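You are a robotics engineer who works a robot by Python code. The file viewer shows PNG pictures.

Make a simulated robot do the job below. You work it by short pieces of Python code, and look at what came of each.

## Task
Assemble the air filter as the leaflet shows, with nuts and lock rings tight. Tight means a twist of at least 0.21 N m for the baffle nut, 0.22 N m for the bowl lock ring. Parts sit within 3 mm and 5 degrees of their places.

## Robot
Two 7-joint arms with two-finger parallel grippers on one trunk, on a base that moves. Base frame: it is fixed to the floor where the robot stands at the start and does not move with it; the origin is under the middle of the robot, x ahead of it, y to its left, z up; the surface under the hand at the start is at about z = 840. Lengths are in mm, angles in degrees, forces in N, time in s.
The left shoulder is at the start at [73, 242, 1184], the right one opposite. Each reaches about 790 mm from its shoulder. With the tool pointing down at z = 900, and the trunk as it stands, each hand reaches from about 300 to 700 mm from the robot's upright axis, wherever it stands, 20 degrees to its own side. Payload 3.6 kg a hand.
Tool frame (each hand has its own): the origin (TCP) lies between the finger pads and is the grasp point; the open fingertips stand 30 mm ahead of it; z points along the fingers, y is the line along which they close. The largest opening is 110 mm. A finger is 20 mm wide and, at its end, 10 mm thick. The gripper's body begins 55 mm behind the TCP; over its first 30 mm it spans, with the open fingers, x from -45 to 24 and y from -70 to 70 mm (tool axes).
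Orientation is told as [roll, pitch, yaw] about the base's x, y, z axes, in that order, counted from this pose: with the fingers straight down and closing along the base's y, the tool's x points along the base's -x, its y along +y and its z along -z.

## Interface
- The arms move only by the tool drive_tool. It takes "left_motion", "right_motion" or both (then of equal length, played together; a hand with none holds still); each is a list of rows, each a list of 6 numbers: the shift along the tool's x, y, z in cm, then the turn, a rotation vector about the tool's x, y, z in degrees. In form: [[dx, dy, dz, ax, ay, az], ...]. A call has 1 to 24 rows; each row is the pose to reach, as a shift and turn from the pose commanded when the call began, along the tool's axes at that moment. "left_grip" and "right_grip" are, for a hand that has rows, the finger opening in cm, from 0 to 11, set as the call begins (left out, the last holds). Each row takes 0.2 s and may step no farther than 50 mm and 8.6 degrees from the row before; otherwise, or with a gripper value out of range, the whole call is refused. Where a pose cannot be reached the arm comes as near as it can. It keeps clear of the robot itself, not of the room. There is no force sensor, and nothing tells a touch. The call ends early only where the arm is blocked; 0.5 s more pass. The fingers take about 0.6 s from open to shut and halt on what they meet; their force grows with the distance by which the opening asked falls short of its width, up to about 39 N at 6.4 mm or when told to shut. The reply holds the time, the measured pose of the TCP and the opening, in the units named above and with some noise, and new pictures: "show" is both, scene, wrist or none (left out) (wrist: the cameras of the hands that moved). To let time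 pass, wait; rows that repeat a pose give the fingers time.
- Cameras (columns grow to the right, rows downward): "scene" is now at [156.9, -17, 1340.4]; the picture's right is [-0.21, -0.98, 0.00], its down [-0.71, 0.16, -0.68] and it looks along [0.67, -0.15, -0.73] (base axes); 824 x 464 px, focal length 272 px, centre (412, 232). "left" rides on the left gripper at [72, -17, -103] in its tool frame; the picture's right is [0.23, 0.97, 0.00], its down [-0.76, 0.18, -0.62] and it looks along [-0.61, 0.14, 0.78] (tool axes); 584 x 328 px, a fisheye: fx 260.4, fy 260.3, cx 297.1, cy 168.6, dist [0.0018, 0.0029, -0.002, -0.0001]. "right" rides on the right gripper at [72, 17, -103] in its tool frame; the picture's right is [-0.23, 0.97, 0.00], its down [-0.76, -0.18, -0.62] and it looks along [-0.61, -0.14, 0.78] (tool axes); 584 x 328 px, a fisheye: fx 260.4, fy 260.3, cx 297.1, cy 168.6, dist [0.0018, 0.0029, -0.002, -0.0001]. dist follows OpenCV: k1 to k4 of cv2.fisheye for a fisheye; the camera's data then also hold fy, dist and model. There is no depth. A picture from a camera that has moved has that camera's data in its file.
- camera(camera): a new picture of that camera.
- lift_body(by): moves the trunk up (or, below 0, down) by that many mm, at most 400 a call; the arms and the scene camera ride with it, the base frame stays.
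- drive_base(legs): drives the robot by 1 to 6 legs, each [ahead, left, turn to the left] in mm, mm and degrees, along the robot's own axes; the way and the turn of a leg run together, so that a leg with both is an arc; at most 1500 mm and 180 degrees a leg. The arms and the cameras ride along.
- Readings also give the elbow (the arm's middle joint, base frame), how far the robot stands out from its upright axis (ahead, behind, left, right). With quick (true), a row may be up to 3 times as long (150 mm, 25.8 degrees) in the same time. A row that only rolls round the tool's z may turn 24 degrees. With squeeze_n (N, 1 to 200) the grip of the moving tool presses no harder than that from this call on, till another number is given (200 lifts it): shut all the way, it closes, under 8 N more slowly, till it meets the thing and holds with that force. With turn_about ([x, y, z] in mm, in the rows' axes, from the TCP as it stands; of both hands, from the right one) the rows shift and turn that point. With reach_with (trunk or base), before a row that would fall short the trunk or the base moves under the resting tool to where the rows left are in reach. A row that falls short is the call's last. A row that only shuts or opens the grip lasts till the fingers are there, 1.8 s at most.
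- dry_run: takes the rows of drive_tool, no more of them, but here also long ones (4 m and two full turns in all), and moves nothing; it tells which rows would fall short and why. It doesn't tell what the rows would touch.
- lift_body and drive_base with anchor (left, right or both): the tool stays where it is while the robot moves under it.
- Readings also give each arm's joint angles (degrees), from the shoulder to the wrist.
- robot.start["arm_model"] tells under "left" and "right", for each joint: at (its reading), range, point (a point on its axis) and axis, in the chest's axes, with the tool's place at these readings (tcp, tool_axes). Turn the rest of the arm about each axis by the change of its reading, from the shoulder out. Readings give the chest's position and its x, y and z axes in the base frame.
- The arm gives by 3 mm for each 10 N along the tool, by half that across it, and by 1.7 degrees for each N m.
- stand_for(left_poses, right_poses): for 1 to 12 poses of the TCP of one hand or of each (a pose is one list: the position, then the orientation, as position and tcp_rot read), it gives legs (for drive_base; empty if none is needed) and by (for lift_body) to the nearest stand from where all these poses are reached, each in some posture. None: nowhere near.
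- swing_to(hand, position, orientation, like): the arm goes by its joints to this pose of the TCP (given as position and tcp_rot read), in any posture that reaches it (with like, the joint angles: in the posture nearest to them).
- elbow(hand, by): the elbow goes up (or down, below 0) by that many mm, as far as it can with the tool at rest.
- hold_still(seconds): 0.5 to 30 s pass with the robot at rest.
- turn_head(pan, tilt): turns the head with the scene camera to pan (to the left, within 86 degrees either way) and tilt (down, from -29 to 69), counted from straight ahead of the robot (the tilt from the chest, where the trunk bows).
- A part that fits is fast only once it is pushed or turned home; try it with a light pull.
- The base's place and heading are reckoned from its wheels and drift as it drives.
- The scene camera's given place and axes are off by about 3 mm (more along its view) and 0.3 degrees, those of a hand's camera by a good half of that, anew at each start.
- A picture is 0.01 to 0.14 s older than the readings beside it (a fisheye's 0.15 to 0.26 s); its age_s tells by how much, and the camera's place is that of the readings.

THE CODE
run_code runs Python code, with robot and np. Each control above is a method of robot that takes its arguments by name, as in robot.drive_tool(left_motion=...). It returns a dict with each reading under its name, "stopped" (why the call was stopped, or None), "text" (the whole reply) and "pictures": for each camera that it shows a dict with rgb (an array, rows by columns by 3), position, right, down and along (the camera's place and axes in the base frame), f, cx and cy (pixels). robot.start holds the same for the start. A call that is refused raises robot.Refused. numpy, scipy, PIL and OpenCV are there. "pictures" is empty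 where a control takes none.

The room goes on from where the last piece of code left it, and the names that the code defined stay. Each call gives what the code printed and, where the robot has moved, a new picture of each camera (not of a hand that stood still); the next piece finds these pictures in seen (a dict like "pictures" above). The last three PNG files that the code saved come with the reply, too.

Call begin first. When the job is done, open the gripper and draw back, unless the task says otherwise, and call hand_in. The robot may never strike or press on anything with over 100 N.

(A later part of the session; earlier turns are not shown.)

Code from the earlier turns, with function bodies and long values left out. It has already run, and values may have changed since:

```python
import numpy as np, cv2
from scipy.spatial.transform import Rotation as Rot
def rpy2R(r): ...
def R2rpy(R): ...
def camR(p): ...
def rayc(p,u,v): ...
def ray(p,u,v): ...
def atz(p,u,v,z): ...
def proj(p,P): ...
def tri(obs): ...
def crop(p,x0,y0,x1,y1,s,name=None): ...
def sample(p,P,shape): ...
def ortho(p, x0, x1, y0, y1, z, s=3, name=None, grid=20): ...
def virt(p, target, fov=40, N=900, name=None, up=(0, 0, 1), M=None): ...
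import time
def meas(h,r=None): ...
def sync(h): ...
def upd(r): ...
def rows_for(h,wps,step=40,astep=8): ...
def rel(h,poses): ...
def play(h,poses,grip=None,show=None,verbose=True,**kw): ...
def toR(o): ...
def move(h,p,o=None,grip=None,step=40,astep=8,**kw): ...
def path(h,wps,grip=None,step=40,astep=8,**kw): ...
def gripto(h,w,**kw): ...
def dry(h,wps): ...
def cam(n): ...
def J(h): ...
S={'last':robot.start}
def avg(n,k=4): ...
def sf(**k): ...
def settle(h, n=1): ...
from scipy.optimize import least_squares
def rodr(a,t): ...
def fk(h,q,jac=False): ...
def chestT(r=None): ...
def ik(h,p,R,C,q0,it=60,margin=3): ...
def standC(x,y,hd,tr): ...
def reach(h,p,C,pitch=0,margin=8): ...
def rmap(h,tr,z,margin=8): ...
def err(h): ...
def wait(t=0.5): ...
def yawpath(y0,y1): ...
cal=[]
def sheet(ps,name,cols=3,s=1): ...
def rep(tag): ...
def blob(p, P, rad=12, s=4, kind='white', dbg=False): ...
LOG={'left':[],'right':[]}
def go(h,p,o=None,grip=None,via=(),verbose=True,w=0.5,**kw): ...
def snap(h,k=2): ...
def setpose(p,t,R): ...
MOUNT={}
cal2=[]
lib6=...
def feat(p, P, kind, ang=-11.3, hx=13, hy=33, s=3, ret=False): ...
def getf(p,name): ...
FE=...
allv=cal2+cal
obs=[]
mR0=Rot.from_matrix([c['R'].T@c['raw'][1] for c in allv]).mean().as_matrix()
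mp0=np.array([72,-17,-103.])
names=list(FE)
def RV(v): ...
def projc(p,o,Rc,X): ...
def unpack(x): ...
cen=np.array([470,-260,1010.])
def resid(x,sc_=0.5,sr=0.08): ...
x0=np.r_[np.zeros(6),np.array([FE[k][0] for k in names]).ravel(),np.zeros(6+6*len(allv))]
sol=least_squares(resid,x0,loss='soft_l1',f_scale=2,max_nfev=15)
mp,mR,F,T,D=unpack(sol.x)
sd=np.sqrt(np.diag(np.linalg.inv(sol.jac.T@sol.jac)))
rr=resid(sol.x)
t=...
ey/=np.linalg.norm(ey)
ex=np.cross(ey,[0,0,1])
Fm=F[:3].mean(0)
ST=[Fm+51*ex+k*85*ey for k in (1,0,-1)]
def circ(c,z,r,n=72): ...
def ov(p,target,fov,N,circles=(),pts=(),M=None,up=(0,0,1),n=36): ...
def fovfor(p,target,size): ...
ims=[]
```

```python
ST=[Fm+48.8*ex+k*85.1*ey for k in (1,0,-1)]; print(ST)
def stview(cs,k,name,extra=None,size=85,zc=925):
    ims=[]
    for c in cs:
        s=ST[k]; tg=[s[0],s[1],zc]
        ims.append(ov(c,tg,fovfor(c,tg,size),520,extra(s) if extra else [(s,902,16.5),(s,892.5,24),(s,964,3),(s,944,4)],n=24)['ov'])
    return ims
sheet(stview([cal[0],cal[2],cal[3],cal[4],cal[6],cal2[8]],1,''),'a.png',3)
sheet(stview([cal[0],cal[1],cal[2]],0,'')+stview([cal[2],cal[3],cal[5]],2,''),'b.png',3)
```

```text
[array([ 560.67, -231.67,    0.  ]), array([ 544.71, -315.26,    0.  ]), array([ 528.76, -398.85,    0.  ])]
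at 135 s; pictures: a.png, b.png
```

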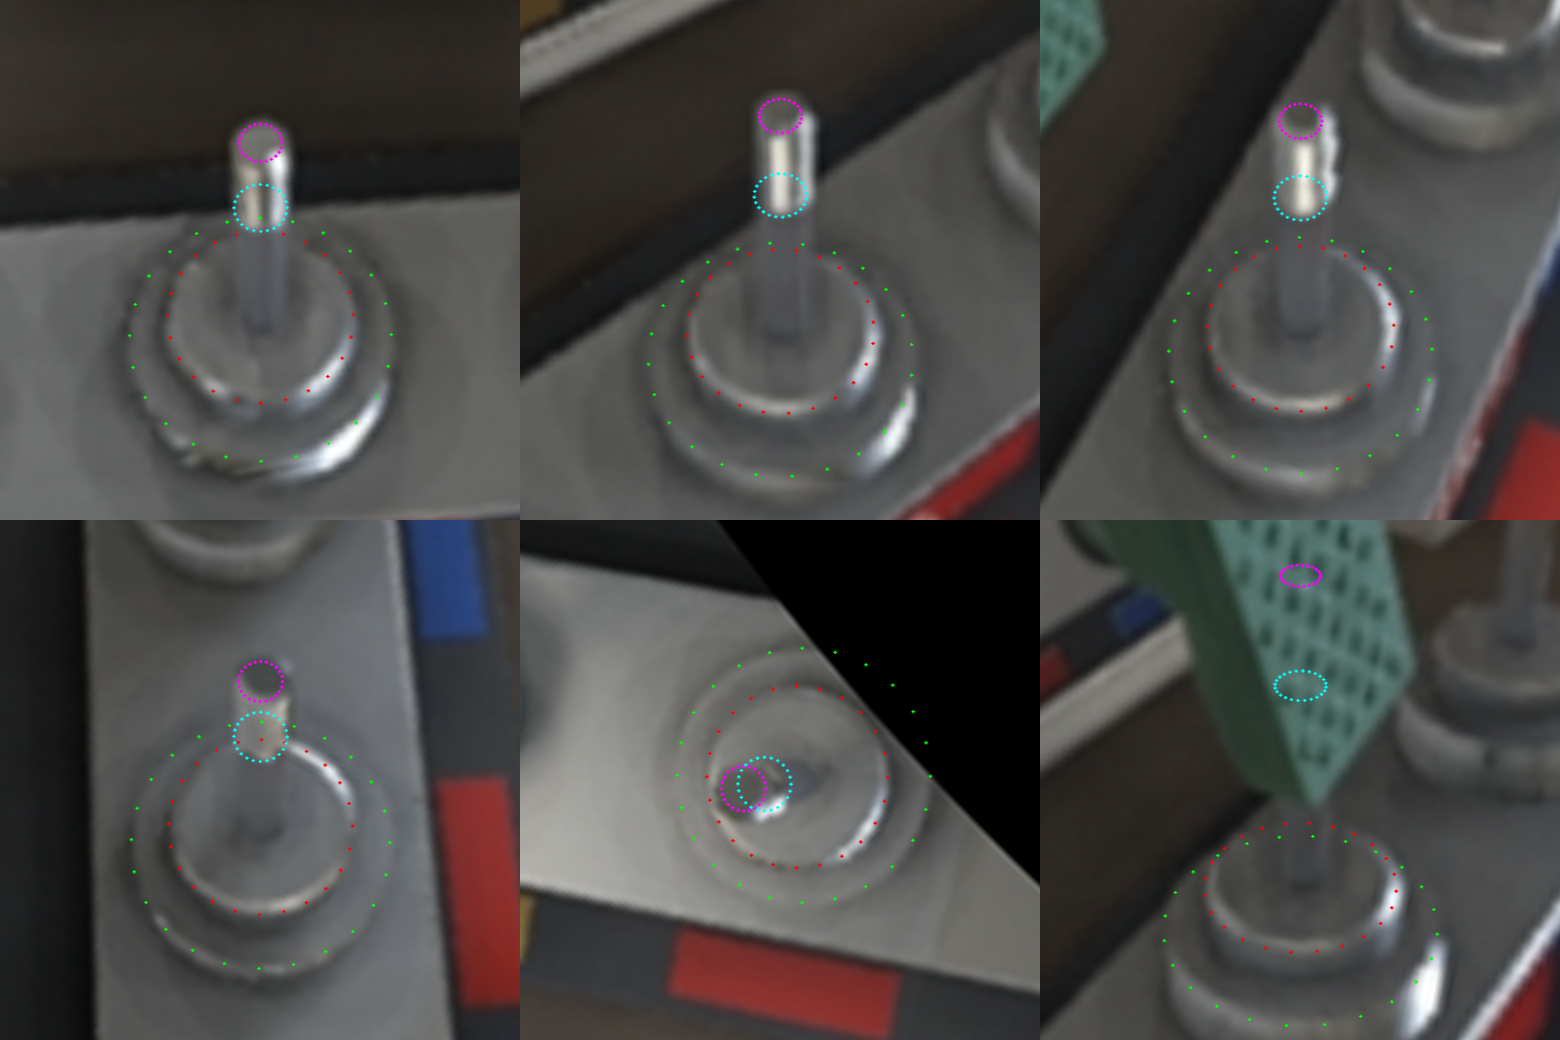

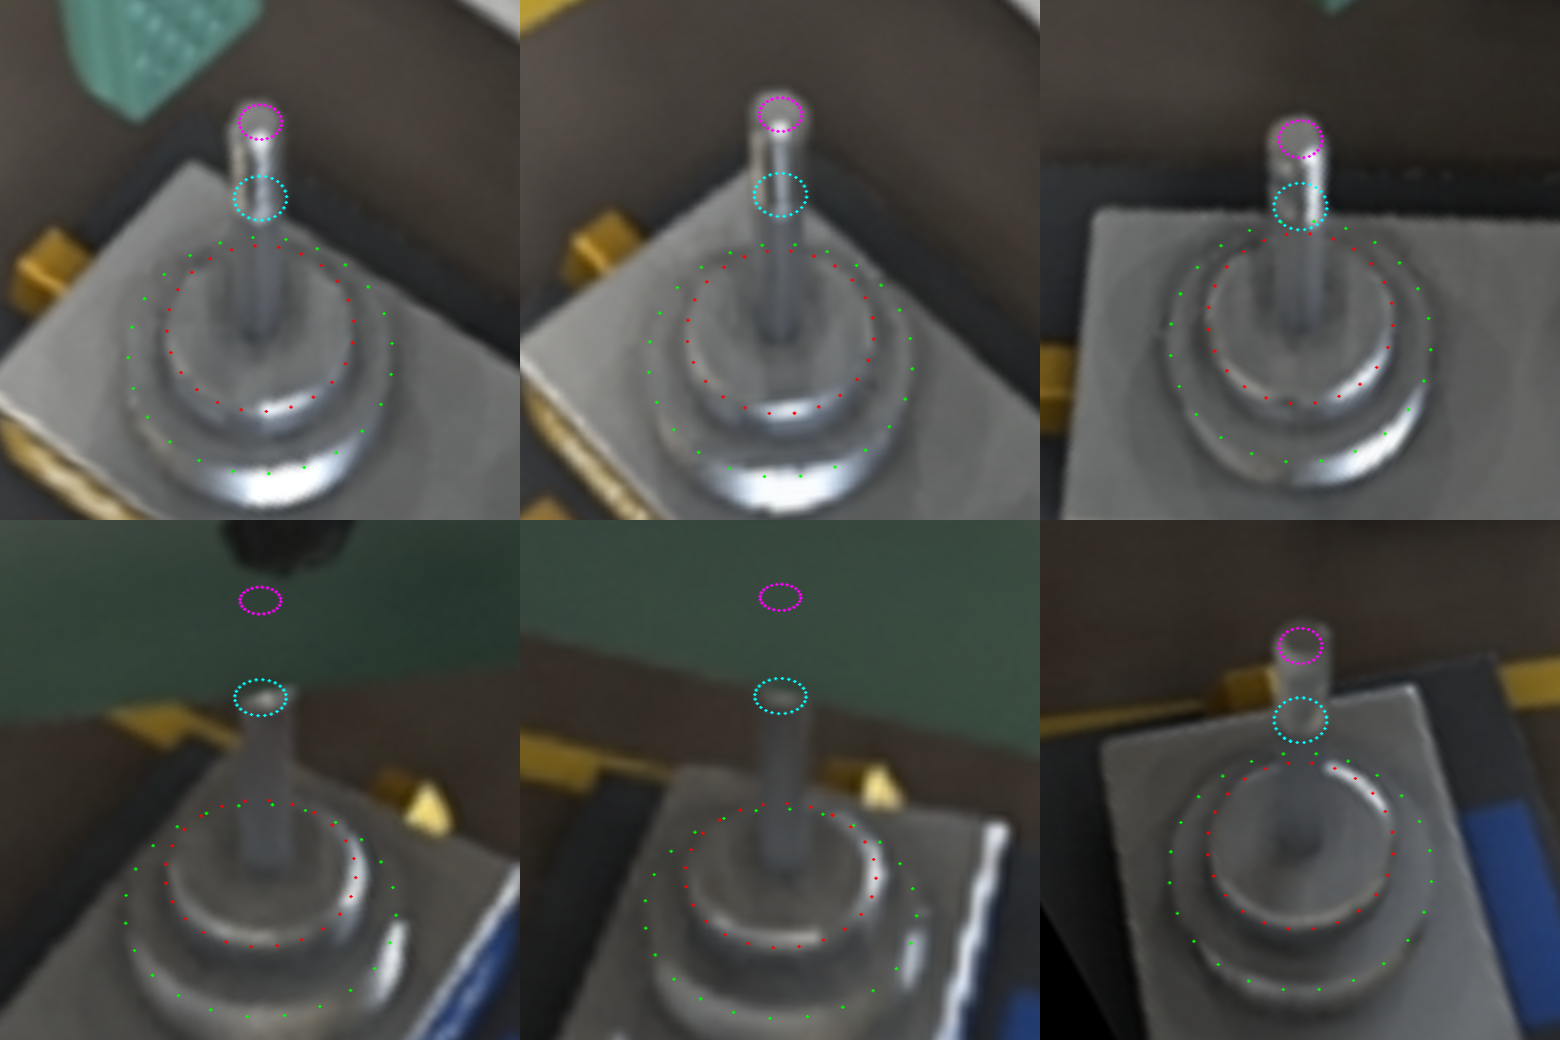

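```python
ST=[Fm+48.6*ex+k*85.1*ey for k in (1,0,-1)]
go('left',[450,-240,1040],[0,0,-15],w=0)
tv=[]
for p,o in [([620,-60,1030],[0,0,-15]),([640,30,1020],[0,0,-15]),([730,30,1020],[0,0,-15]),([700,50,1020],[0,0,-105]),([720,200,1020],[0,0,-60]),([760,200,1030],[0,-15,10]),([640,260,1020],[0,0,20]),([580,250,1020],[0,0,-15])]:
    go('left',p,o)
    if S['stop']: break
    tv.append(snap('left'))
sheet(tv,'a.png',3)
```

```text
left cmd [ 450. -240. 1040.] [  0.   0. -15.] err [ 0.8  0.3 -1.8] [-0.04  0.22 -0.1 ] w 110.1 j [ 125.   30. -110.  121.  133.  -88.  125.]
left cmd [ 620.  -60. 1030.] [  0.   0. -15.] err [ 1.4 -1.4 -0.1] [-0.04  0.22 -0.1 ] w 110.1 j [ 124.   66. -114.  112.  132. -104.   91.]
left cmd [ 640.   30. 1020.] [  0.   0. -15.] err [ 1.9 -0.1  1.4] [-0.04  0.22 -0.1 ] w 110.1 j [ 124.   80. -113.  110.  130. -110.   80.]
left cmd [ 730.   30. 1020.] [  0.   0. -15.] err [ 0.2 -1.9 -0.1] [-0.07  0.12 -0.1 ] w 110.1 j [ 119.   68. -113.   86.  131. -105.   64.]
left cmd [ 700.   50. 1020.] [   0.    0. -105.] err [-0.2  0.1  1. ] [ 0.05  0.19 -0.  ] w 110.1 j [ 111.   76. -101.   95.  129. -111.  -20.]
left cmd [ 720.  200. 1020.] [  0.   0. -60.] err [-0.9  0.8  0.8] [0.  0.  0.1] w 110.1 j [ 111.   87.  -99.   81.  128. -115.    2.]
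left cmd [ 760.  200. 1030.] [ -0. -15.  10.] err [-0.2 -0.5  1.5] [-0.08 -0.12  0.07] w 110.1 j [ 108.   88.  -94.   84.  112. -100.   67.]
left cmd [ 640.  260. 1020.] [ 0.  0. 20.] err [-1.5 -0.7  0.9] [ 0.2  -0.25  0.  ] w 110.1 j [ 105.  105.  -90.   96.  129. -119.   82.]
left cmd [ 580.  250. 1020.] [  0.   0. -15.] err [ 1.  -0.2 -0.4] [ 0.07 -0.12  0.2 ] w 110.1 j [ 110.  115.  -92.  111.  132. -124.   55.]
at 156 s; pictures: scene, left, a.png
```

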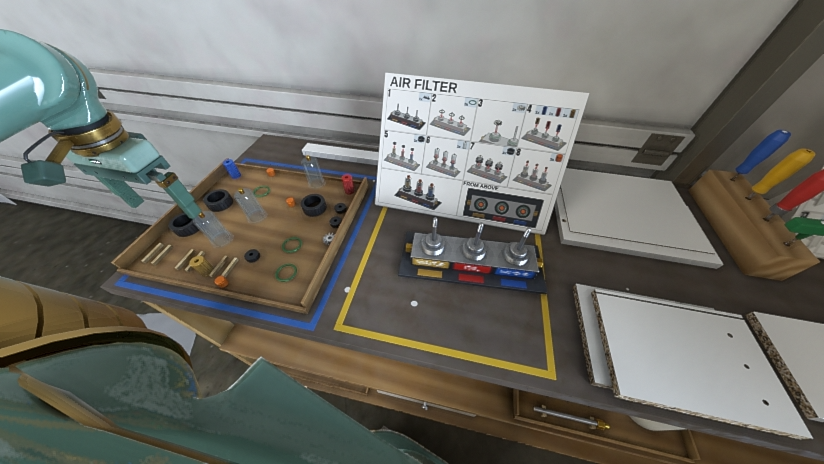

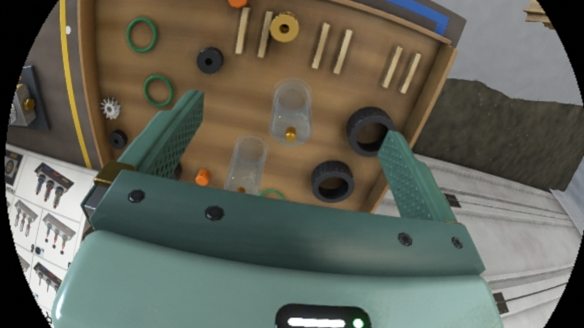

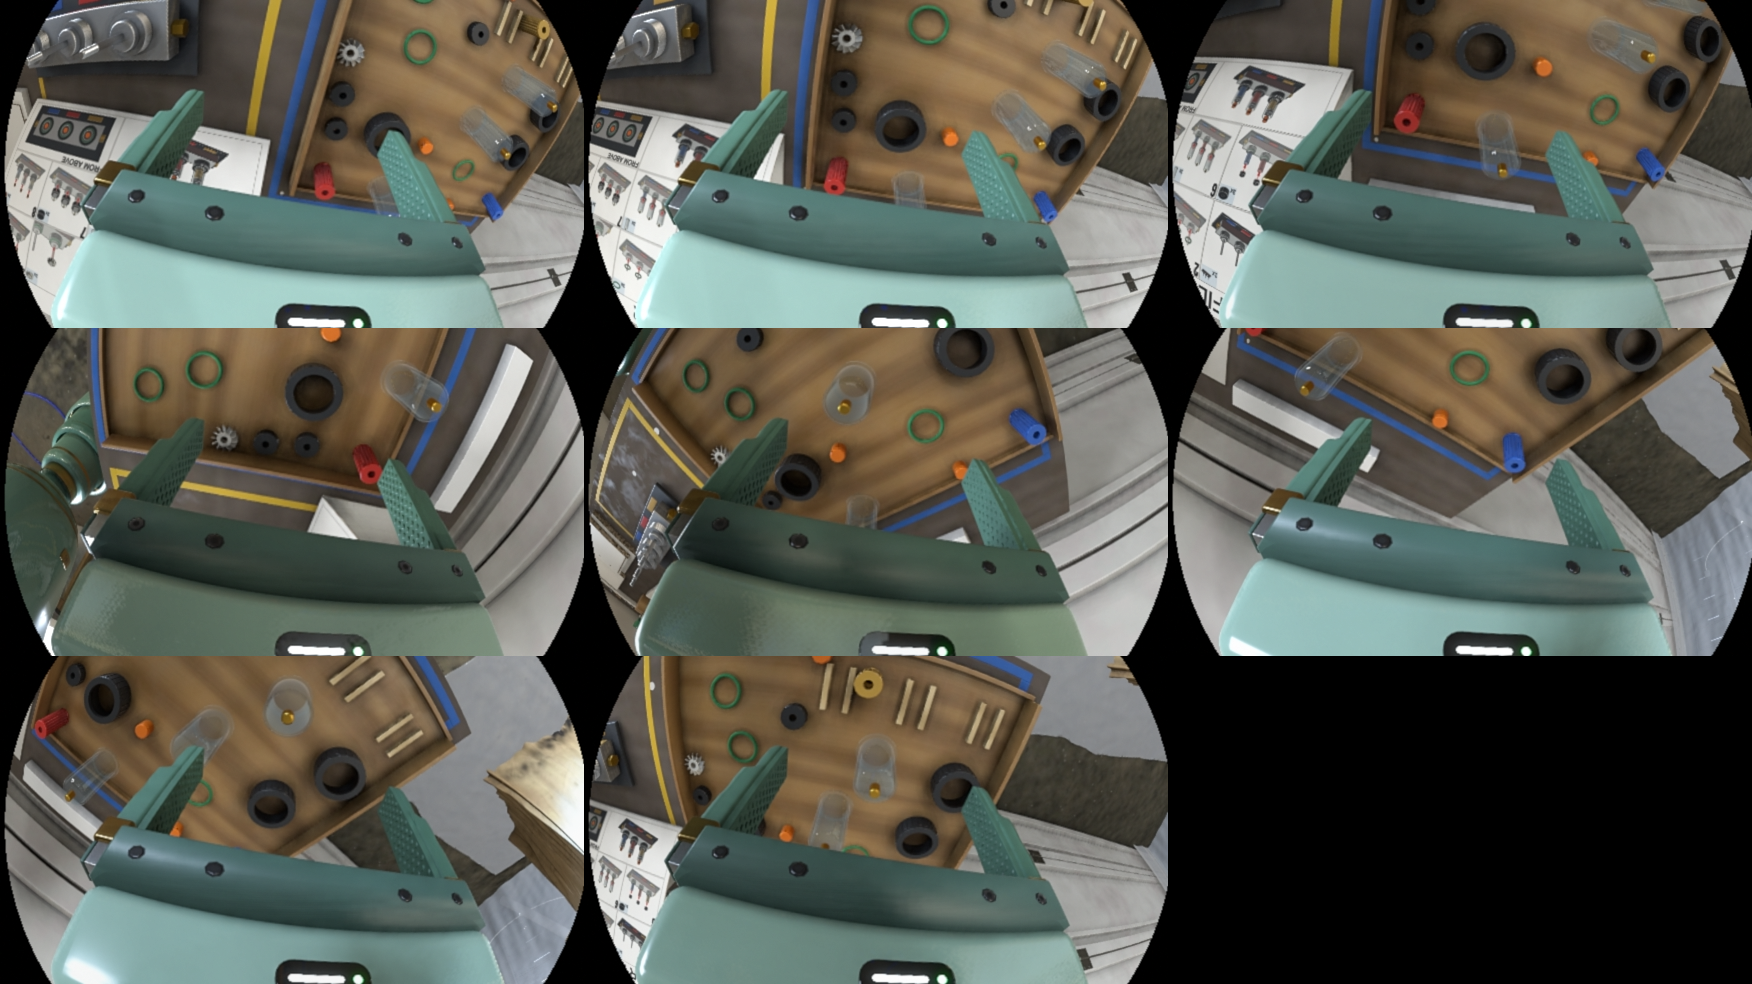

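```python
lib7=r'''
def chan(im,kind):
    im=im.astype(float); R,G,B=im[...,0],im[...,1],im[...,2]
    return {'white':(R+G+B)/3,'dark':-(R+G+B)/3,'red':R-(G+B)/2,'blue':B-(R+G)/2,'yellow':(R+G)/2-B,'green':G-R,'orange':R-B}[kind]
def ridge(p,c,z,r,kind='green',span=5,n=48,minc=18):
    a=np.linspace(0,2*np.pi,n,endpoint=False); d=np.arange(-span,span+.01,0.25)
    A,Dd=np.meshgrid(a,d,indexing='ij'); P=np.c_[(c[0]+(r+Dd)*np.cos(A)).ravel(),(c[1]+(r+Dd)*np.sin(A)).ravel(),np.full(A.size,z)]
    f=chan(sample(p,P,A.shape),kind); out=[];ws=[]
    for i in range(n):
        g=f[i]; lo=max(g[:3].mean(),g[-3:].mean()); hi=g.max()
        if hi-lo<minc: continue
        w=np.clip(g-(lo+0.4*(hi-lo)),0,None); dd=(w*d).sum()/w.sum()
        out.append(proj(p,[c[0]+(r+dd)*np.cos(a[i]),c[1]+(r+dd)*np.sin(a[i]),z])[0]); ws.append((g>(lo+hi)/2).sum()*.25)
    return np.array(out),np.array(ws)
def fitcirc(obs,x0,free=(0,1,2,3)):
    # obs: list of (picture, pixels); x=(cx,cy,z,r)
    rays=[(np.array(p['position']),np.array([ray(p,*u) for u in uv])) for p,uv in obs if len(uv)]
    x0=np.array(x0,float); free=list(free)
    def f(y):
        x=x0.copy(); x[free]=y; o=[]
        for c,d in rays:
            P=c+d*((x[2]-c[2])/d[:,2])[:,None]; o.append(np.hypot(P[:,0]-x[0],P[:,1]-x[1])-x[3])
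        return np.concatenate(o)
    s=least_squares(f,x0[free],loss='soft_l1',f_scale=0.3); x=x0.copy(); x[free]=s.x
    return x,np.median(np.abs(s.fun)),len(s.fun)
def fitring(ps,x0,free=(0,1,2,3),span=(7,4.5,4.5)):
    x=np.array(x0,float)
    for sp in span:
        o=[(p,)+ridge(p,x,x[2],x[3],span=sp) for p in ps]
        x,e,n=fitcirc([a[:2] for a in o],x,free)
    return x,e,n,np.median(np.concatenate([a[2] for a in o]))
'''
open('lib7.py','w').write(lib7); exec(lib7)
print(fitring([tv[0],tv[1],tv[3],tv[4],tv[7]],[602,77,848,19.5]))
print(fitring([tv[3],tv[4],tv[7]],[528,72,848,19.5]))
print(fitring([tv[0],tv[2],tv[4],tv[5]],[788,202,848,19.5]))
def multi(ps,tg,size,name=None,circles=(),pts=(),N=500,cols=3):
    vs=[ov(c,tg,fovfor(c,tg,size),N,circles,pts,n=24) for c in ps]
    if name: sheet([v['ov'] for v in vs],name,cols)
    return vs
V=multi([tv[1],tv[3],tv[0]],[655,-12,855],170)+multi([tv[2],tv[3],tv[1]],[725,45,860],100)
sheet([v['ov'] for v in V],'a.png')
V2=multi([tv[7],tv[6],tv[1]],[625,243,890],130)+multi([tv[2],tv[3],tv[4]],[790,-30,875],100)
sheet([v['ov'] for v in V2],'b.png')
```

```text
(array([600.84,  80.47, 848.62,  19.09]), np.float64(0.3153204097126885), 240, np.float64(4.25))
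(array([527.44,  74.59, 847.33,  19.11]), np.float64(0.2032549209678507), 144, np.float64(4.5))
(array([785.3 , 204.15, 852.02,  18.89]), np.float64(0.33765471567987326), 192, np.float64(4.5))
at 156 s; pictures: a.png, b.png
```

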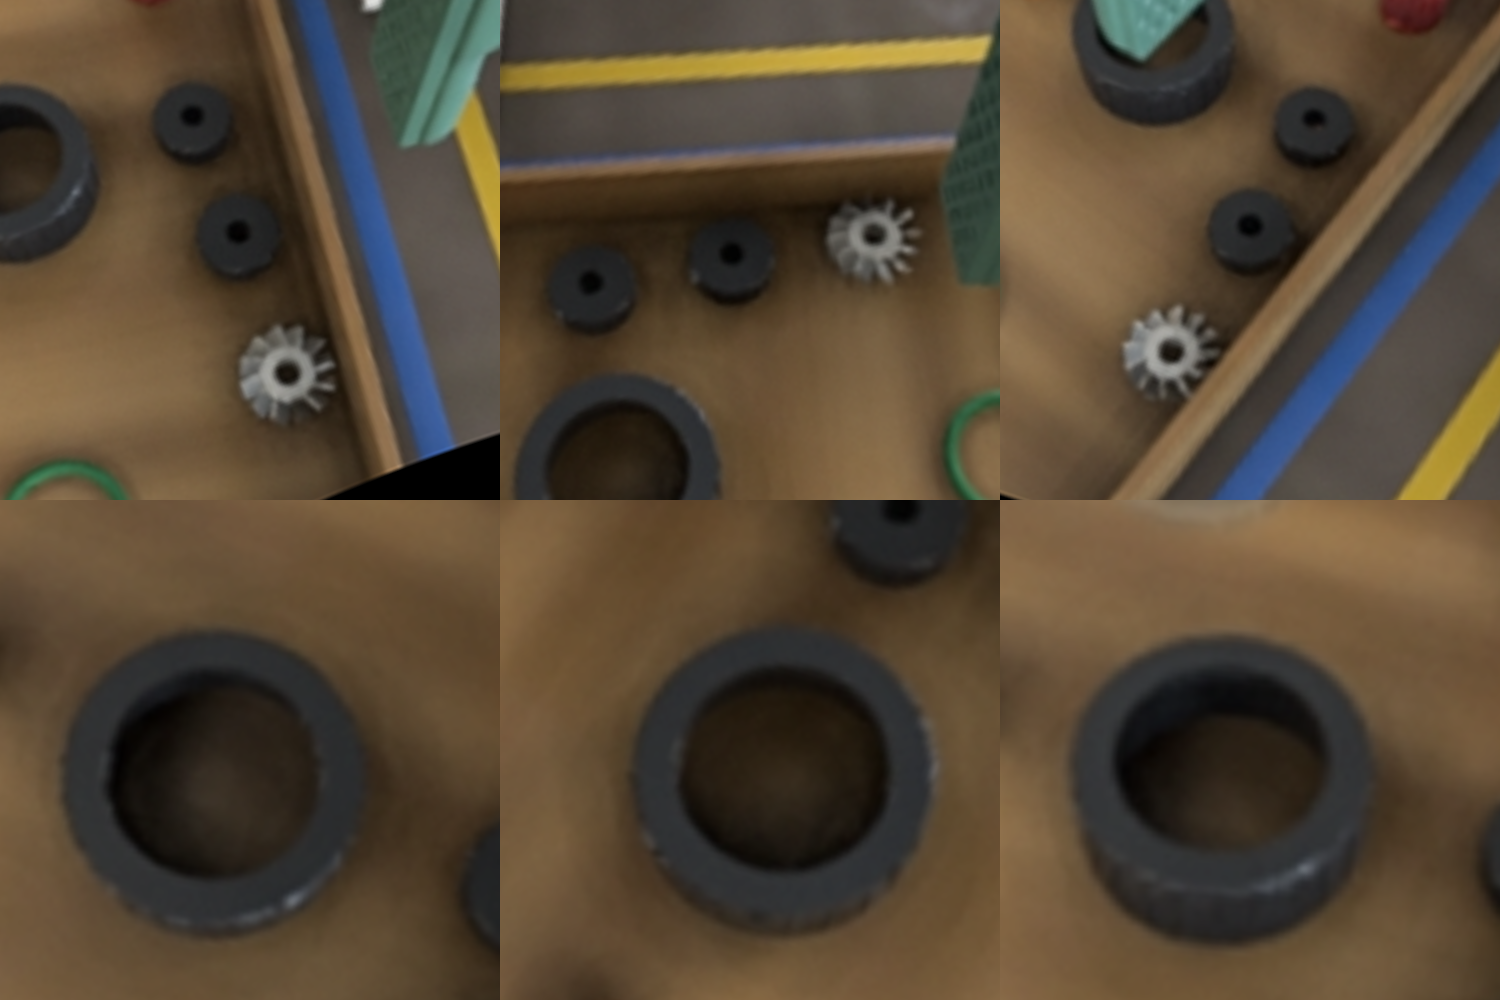

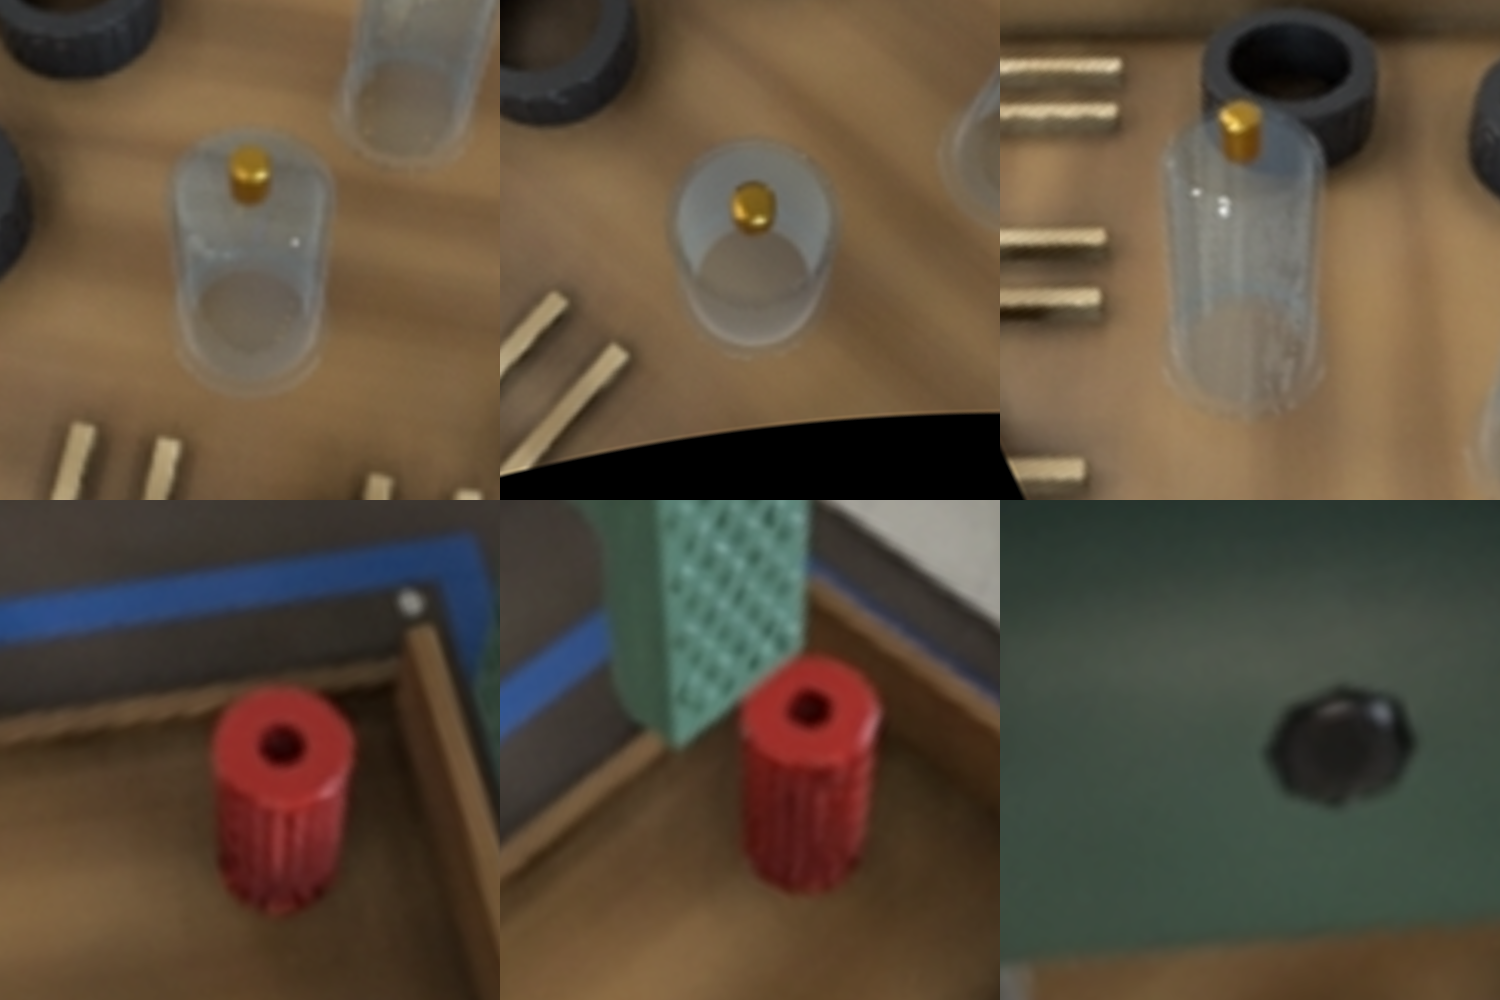

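```python
def T3(V,pp,N=500,cols=3):
    o=[(V[(y//N)*cols+x//N],x%N,y%N) for x,y in pp]; X,e=tri(o); return X,np.abs(e).max()
print('defl',*T3(V,[(288,373),(875,235),(1172,351)]))
print('nutA',*T3(V,[(238,232),(731,254),(1250,225)]))
print('nutB',*T3(V,[(192,116),(591,283),(1314,118)]))
print('ringA',*T3(V,[(215,773),(784,768),(1221,760)]))
print('nipple',*T3(V2,[(250,163),(754,201),(1240,117)]))
print('bowl base',*T3(V2,[(248,322),(752,283),(1245,357)]))
print('red top',*T3(V2,[(283,745),(810,709)]))
print('red bot',*T3(V2,[(280,863),(804,848)]))
v=V[3]; Xr=T3(V,[(215,773),(784,768),(1221,760)])[0]
print('ring OD',np.linalg.norm(atz(v,64,273,Xr[2])-atz(v,365,273,Xr[2])),'ID',np.linalg.norm(atz(v,110,273,Xr[2])-atz(v,320,273,Xr[2])))
v=V2[3]; print('red OD',np.linalg.norm(atz(v,213,245,892)-atz(v,354,245,892)),'ID',np.linalg.norm(atz(v,260,245,892)-atz(v,306,245,892)))
v=V2[1]; print('bowl OD',np.linalg.norm(atz(v,171,220,925)-atz(v,338,220,925)))
v=V[0]; print('nut OD',np.linalg.norm(atz(v,198,232,859)-atz(v,279,232,859)),'defl',np.linalg.norm(atz(v,239,373,852)-atz(v,336,373,852)))
sheet([ortho(tv[1],560,860,-90,150,850,2.5),ortho(tv[3],560,860,-90,150,850,2.5),ortho(tv[0],560,860,-90,150,850,2.5)],'a.png')
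```

```text
defl [612.24  -3.09 855.32] 2.5
nutA [661.65 -10.03 859.78] 2.2
nutB [708.43 -15.05 860.34] 2.8
ringA [716.72  49.97 869.93] 1.9
nipple [623.9  242.92 935.88] 6.9
bowl base [624.07 243.09 844.93] 3.6
red top [777.45 -30.79 895.82] 1.0
red bot [777.35 -31.11 846.21] 0.1
ring OD 57.68560206777859 ID 40.24576888449668
red OD 26.331056526064504 ID 8.590273760276368
bowl OD 37.201882074340396
nut OD 27.345033280335137 defl 31.654378046292386
at 156 s; pictures: a.png
```

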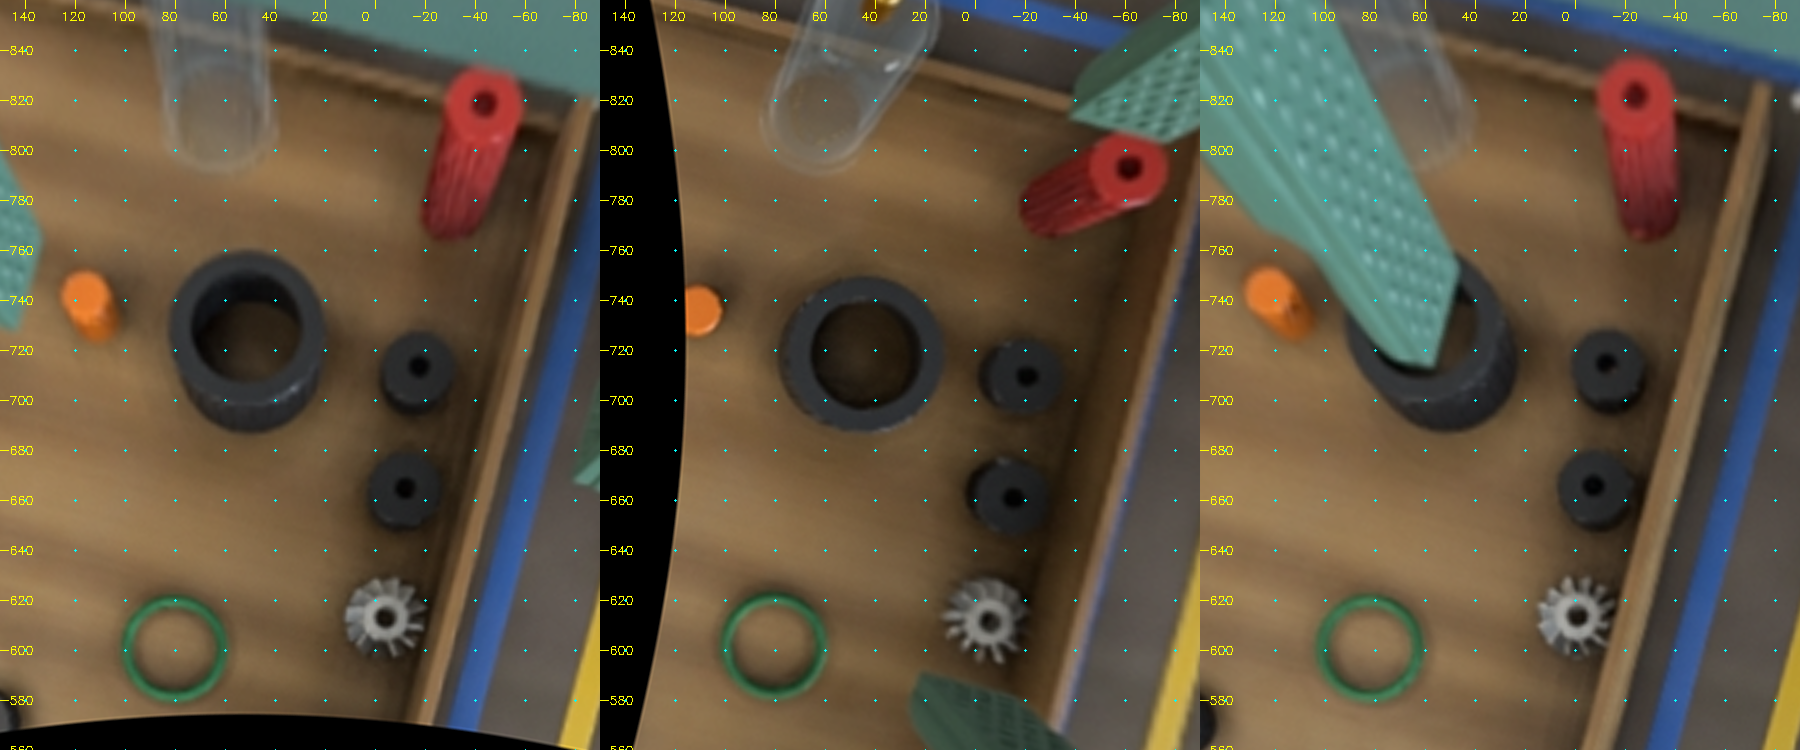

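```python
print(meas('right'),J('right')); sync('right')
for p,o in [([420,-370,965],[0,-60,20]),([420,-340,965],[0,-60,0]),([430,-420,965],[0,-60,0]),([430,-420,965],[0,-60,30])]:
    print(p,o); dry('right',[([330,-480,1080],[0,-20,-30]),(p,o)])
    q,e=ik('right',p,rpy2R(o),chestT(),J('right')); print(q.round(),e)
```

```text
(array([ 200.8, -649.6, 1156.6]), array([[-0.34,  0.94, -0.  ],
       [ 0.94,  0.34,  0.  ],
       [ 0.  , -0.  , -1.  ]])) [ 121.6   75.9  -84.8  114.5 -132.4  147.8 -157.8]
[420, -370, 965] [0, -60, 20]
right hand would fall short: row 2 (row 2: joint 5 at its end (1 is at the shoulder); short by 65.0 mm and 23.0 degrees; another posture of the arm reaches the last pose; with reach_with the robot looks for a place from which the rows are in reach)
[  47.   42.  -60.  131. -161.   59. -169.] 15.58349401110762
[420, -340, 965] [0, -60, 0]
right hand would fall short: row 2 (row 2: joint 4, 5 at its end (1 is at the shoulder); short by 79.0 mm and 20.0 degrees; another posture of the arm reaches the last pose; with reach_with the robot looks for a place from which the rows are in reach)
[ 145.  -20. -144.  128. -161.   55.  -40.] 61.5122482356805
[430, -420, 965] [0, -60, 0]
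right hand would fall short: row 2 (row 2: joint 5 at its end (1 is at the shoulder); short by 64.0 mm and 20.0 degrees; another posture of the arm reaches the last pose; with reach_with the robot looks for a place from which the rows are in reach)
[  65.   54.  -76.  129. -161.   54. -143.] 57.8660930420443
[430, -420, 965] [0, -60, 30]
every row is in reach
[  74.   53.  -88.  124. -142.   31. -161.] 0.0
at 156 s; pictures: scene
```

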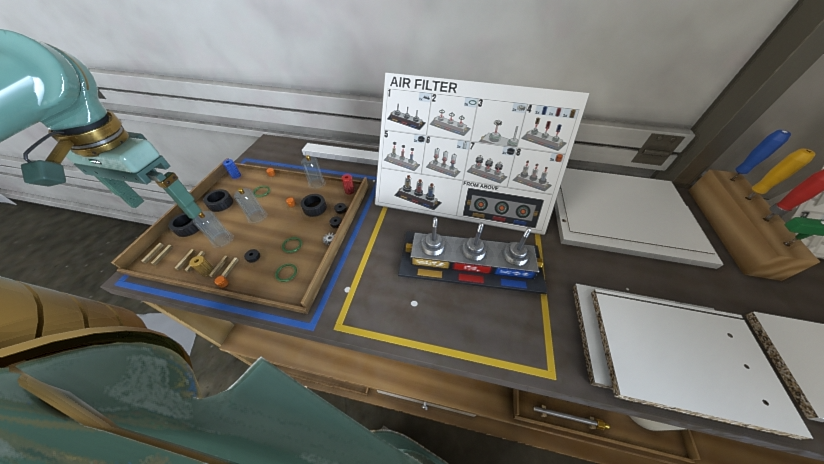

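```python
dry('right',[([330,-480,1080],[0,-20,-30]),([400,-420,975],[0,-60,30])])
go('right',[400,-420,975],[0,-60,30],via=[([330,-480,1080],[0,-20,-30])])
go('left',[545,-300,1010],[0,0,-60],grip=45,via=[([600,0,1050],[0,0,-30]),([560,-200,1050],[0,0,-60])])
o1=snap('right'); l1=snap('left')
virt(o1,[545,-300,1000],60,1000,'a.png');
```

```text
every row is in reach
right cmd [ 400. -420.  975.] [ -0. -60.  30.] err [ 1.4  0.4 -1.7] [-0.09 -0.05 -0.37] w 109.9 j [  72.   58.  -85.  130. -144.   33. -161.]
left cmd [ 545. -300. 1010.] [  0.   0. -60.] err [-0.8  2.  -1.7] [ 0.01 -0.22  0.  ] w 45.2 j [  99.   26.  -89.   94.  127. -112.   76.]
at 165 s; pictures: scene, right, left, a.png
```

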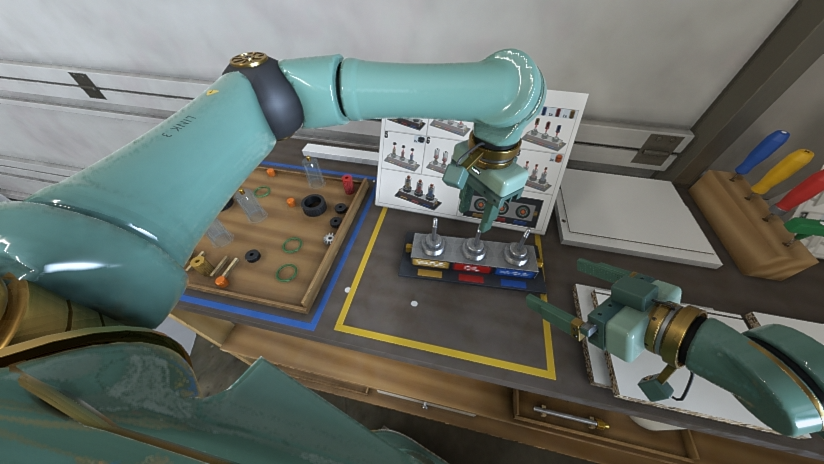

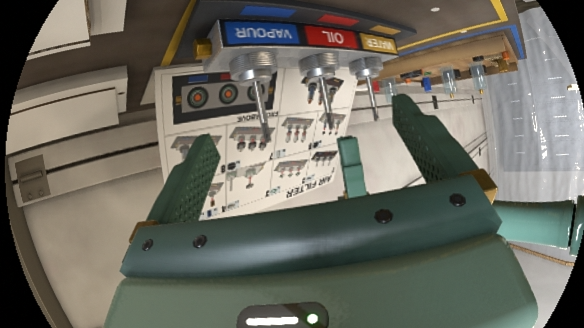

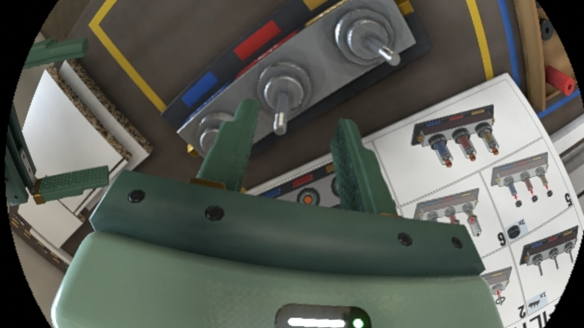

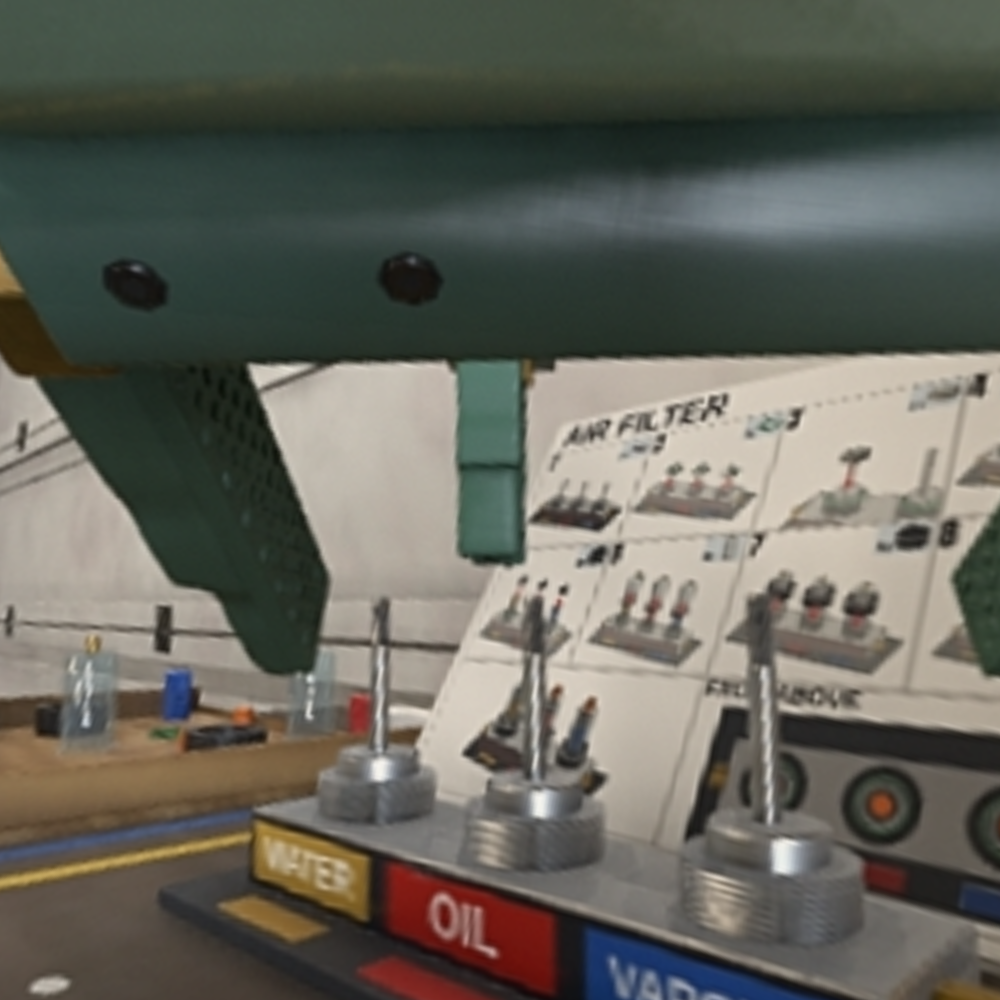

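```python
go('left',[465,-250,1010],[0,0,-20],w=0)
go('left',[462,-255,905],[0,0,-22])
o2=snap('right')
def toolplane(p,t,R,axis,name=None,s=5,w=(-90,90),zr=(-110,40)):
    a=np.arange(w[0],w[1],1/s); z=np.arange(zr[0],zr[1],1/s); Z,A=np.meshgrid(z,a,indexing='ij')
    e=R[:,0] if axis=='x' else R[:,1]
    im=sample(p,t+A.reshape(-1,1)*e+Z.reshape(-1,1)*R[:,2],Z.shape)
    for zz in range(zr[0],zr[1],10):
        cv2.putText(im,str(zz),(0,int((zz-zr[0])*s)+4),0,0.4,(255,255,0),1)
        for aa in range(w[0],w[1],10): cv2.circle(im,(int((aa-w[0])*s),int((zz-zr[0])*s)),1,(255,0,0),-1)
    for aa in range(w[0],w[1],10): cv2.putText(im,str(aa),(int((aa-w[0])*s)-10,12),0,0.4,(255,255,0),1)
    return im
i1=toolplane(o2,*S['left'],'x')
go('left',[462,-255,1010],[0,0,-22],w=0)
go('left',[440,-255,1010],[0,0,-115],w=0)
go('left',[440,-255,905],[0,0,-115])
o3=snap('right')
i2=toolplane(o3,*S['left'],'y')
sheet([i1,i2],'a.png',2)
print(o2['position'])
```

```text
left cmd [ 465. -250. 1010.] [  0.   0. -20.] err [ 1.1 -0.4  1.1] [-0.32  0.01  0.1 ] w 45.2 j [ 109.   32.  -99.  117.  127. -100.  126.]
left cmd [ 462. -255.  905.] [  0.   0. -22.] err [ 0.6 -1.4  1.5] [-0.17 -0.15 -0.3 ] w 45.2 j [  94.   29. -102.  114.  108.  -94.  122.]
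left cmd [ 462. -255. 1010.] [  0.   0. -22.] err [ 1.  -1.  -0.6] [-0.17 -0.15 -0.2 ] w 45.2 j [ 108.   30.  -98.  116.  127. -101.  125.]
left cmd [ 440. -255. 1010.] [   0.    0. -115.] err [ 0.2 -1.4  0.4] [-0.13 -0.05 -0.1 ] w 45.2 j [  95.   29.  -83.  119.  130. -118.   46.]
left cmd [ 440. -255.  905.] [   0.    0. -115.] err [ 1.6  1.1 -1.2] [-0.18  0.08  0.1 ] w 45.2 j [  78.   29.  -85.  117.  109. -114.   40.]
[ 283.3 -469.   962.7]
at 173 s; pictures: scene, left, a.png
```

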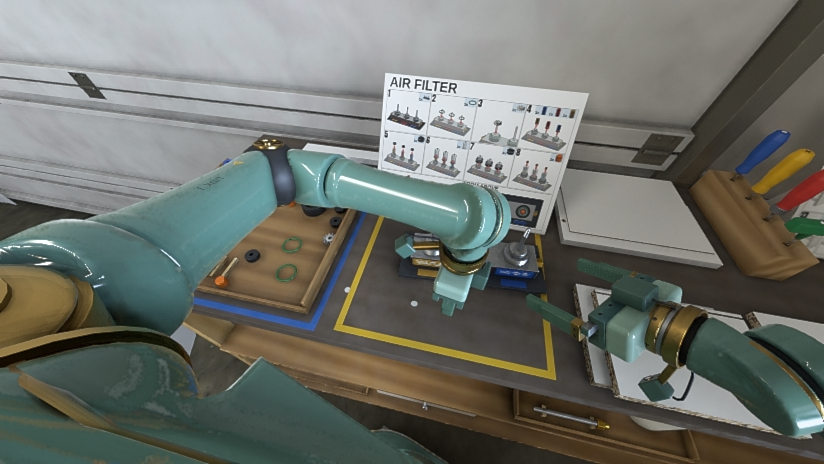

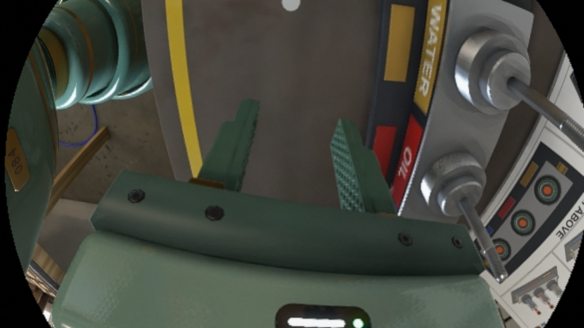

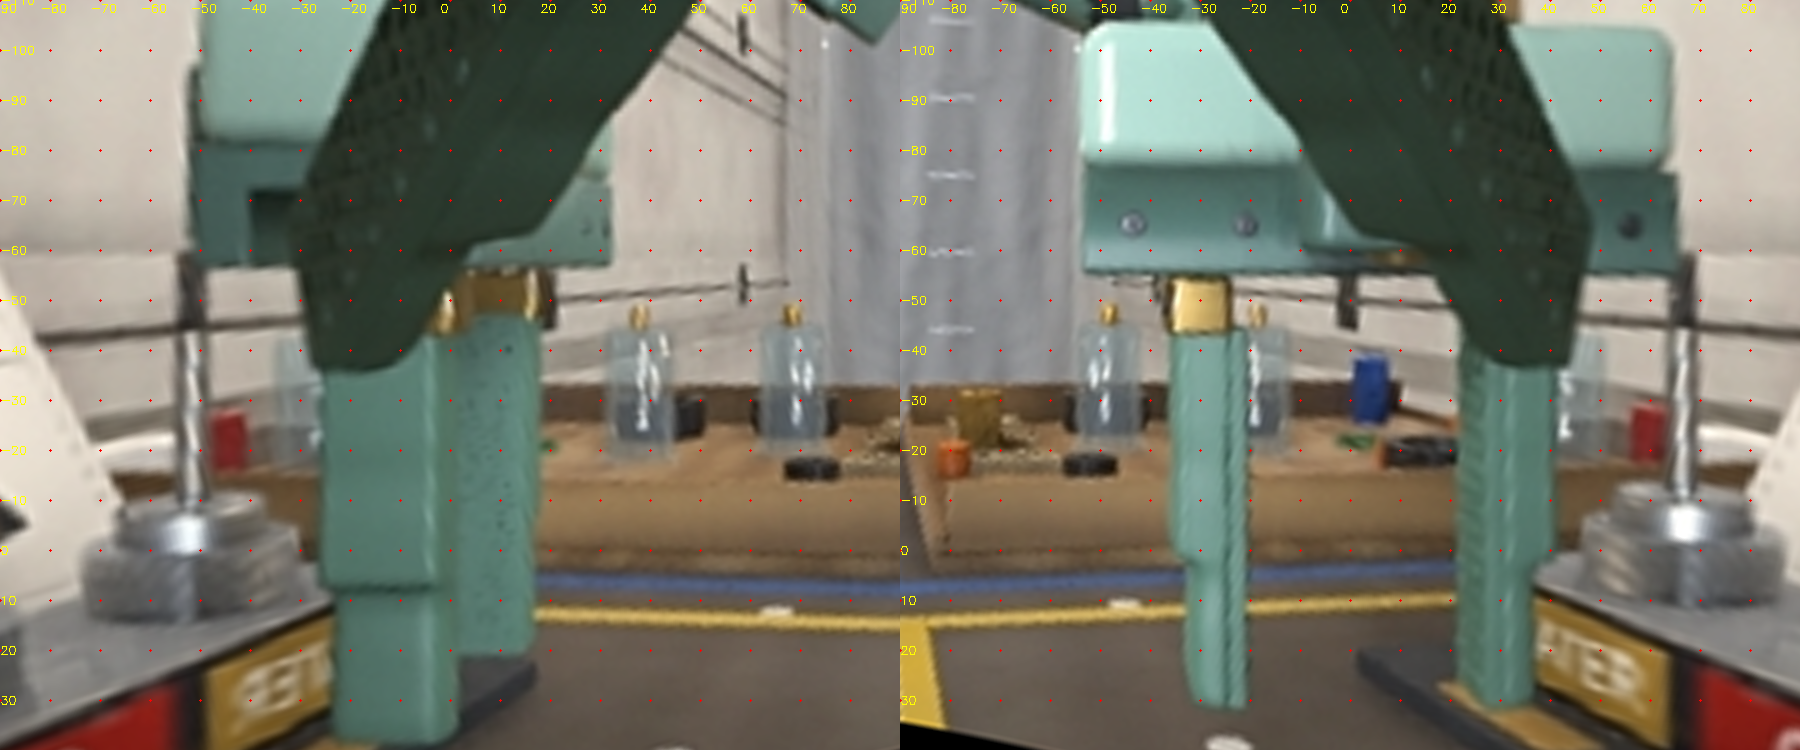

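```python
go('left',[440,-255,1030],[0,0,-115],w=0)
go('left',[601,80,940],[0,0,-15],grip=58,via=[([570,-120,1040],[0,0,-50]),([601,80,1020],[0,0,-15])])
a1=snap('left'); print(fitring([a1],[601,80.5,848,19.1],free=(0,1,3)))
go('left',[601,80,890])
a2=snap('left'); print(fitring([a2],[601,80.5,848,19.1],free=(0,1,3)))
print(fitring([a1,a2],[601,80.5,848,19.1]))
multi([a1,a2],[601,80,848],90,'a.png',circles=[([601,80.5],848,19.1)],cols=2,N=600);
```

```text
left cmd [ 440. -255. 1030.] [   0.    0. -115.] err [ 0.2  0.8 -0.1] [-0.18  0.08  0.1 ] w 45.2 j [  97.   29.  -82.  119.  133. -119.   47.]
left cmd [601.  80. 940.] [  0.   0. -15.] err [-1.3 -1.5 -1.7] [-0.26  0.17  0.  ] w 58.3 j [ 94.  92. -97. 119. 114. -96.  71.]
(array([602.88,  80.58, 848.  ,  19.52]), np.float64(0.03169576913949612), 48, np.float64(4.0))
left cmd [601.  80. 890.] [  0.   0. -15.] err [ 0.8  0.  -1.4] [-0.26  0.17 -0.1 ] w 58.3 j [  88.   89. -100.  116.  105.  -84.   68.]
(array([603.53,  79.74, 848.  ,  19.77]), np.float64(0.09218151641150207), 48, np.float64(4.25))
(array([600.7 ,  80.28, 853.6 ,  19.  ]), np.float64(0.2508236517572371), 96, np.float64(4.0))
at 180 s; pictures: scene, left, a.png
```

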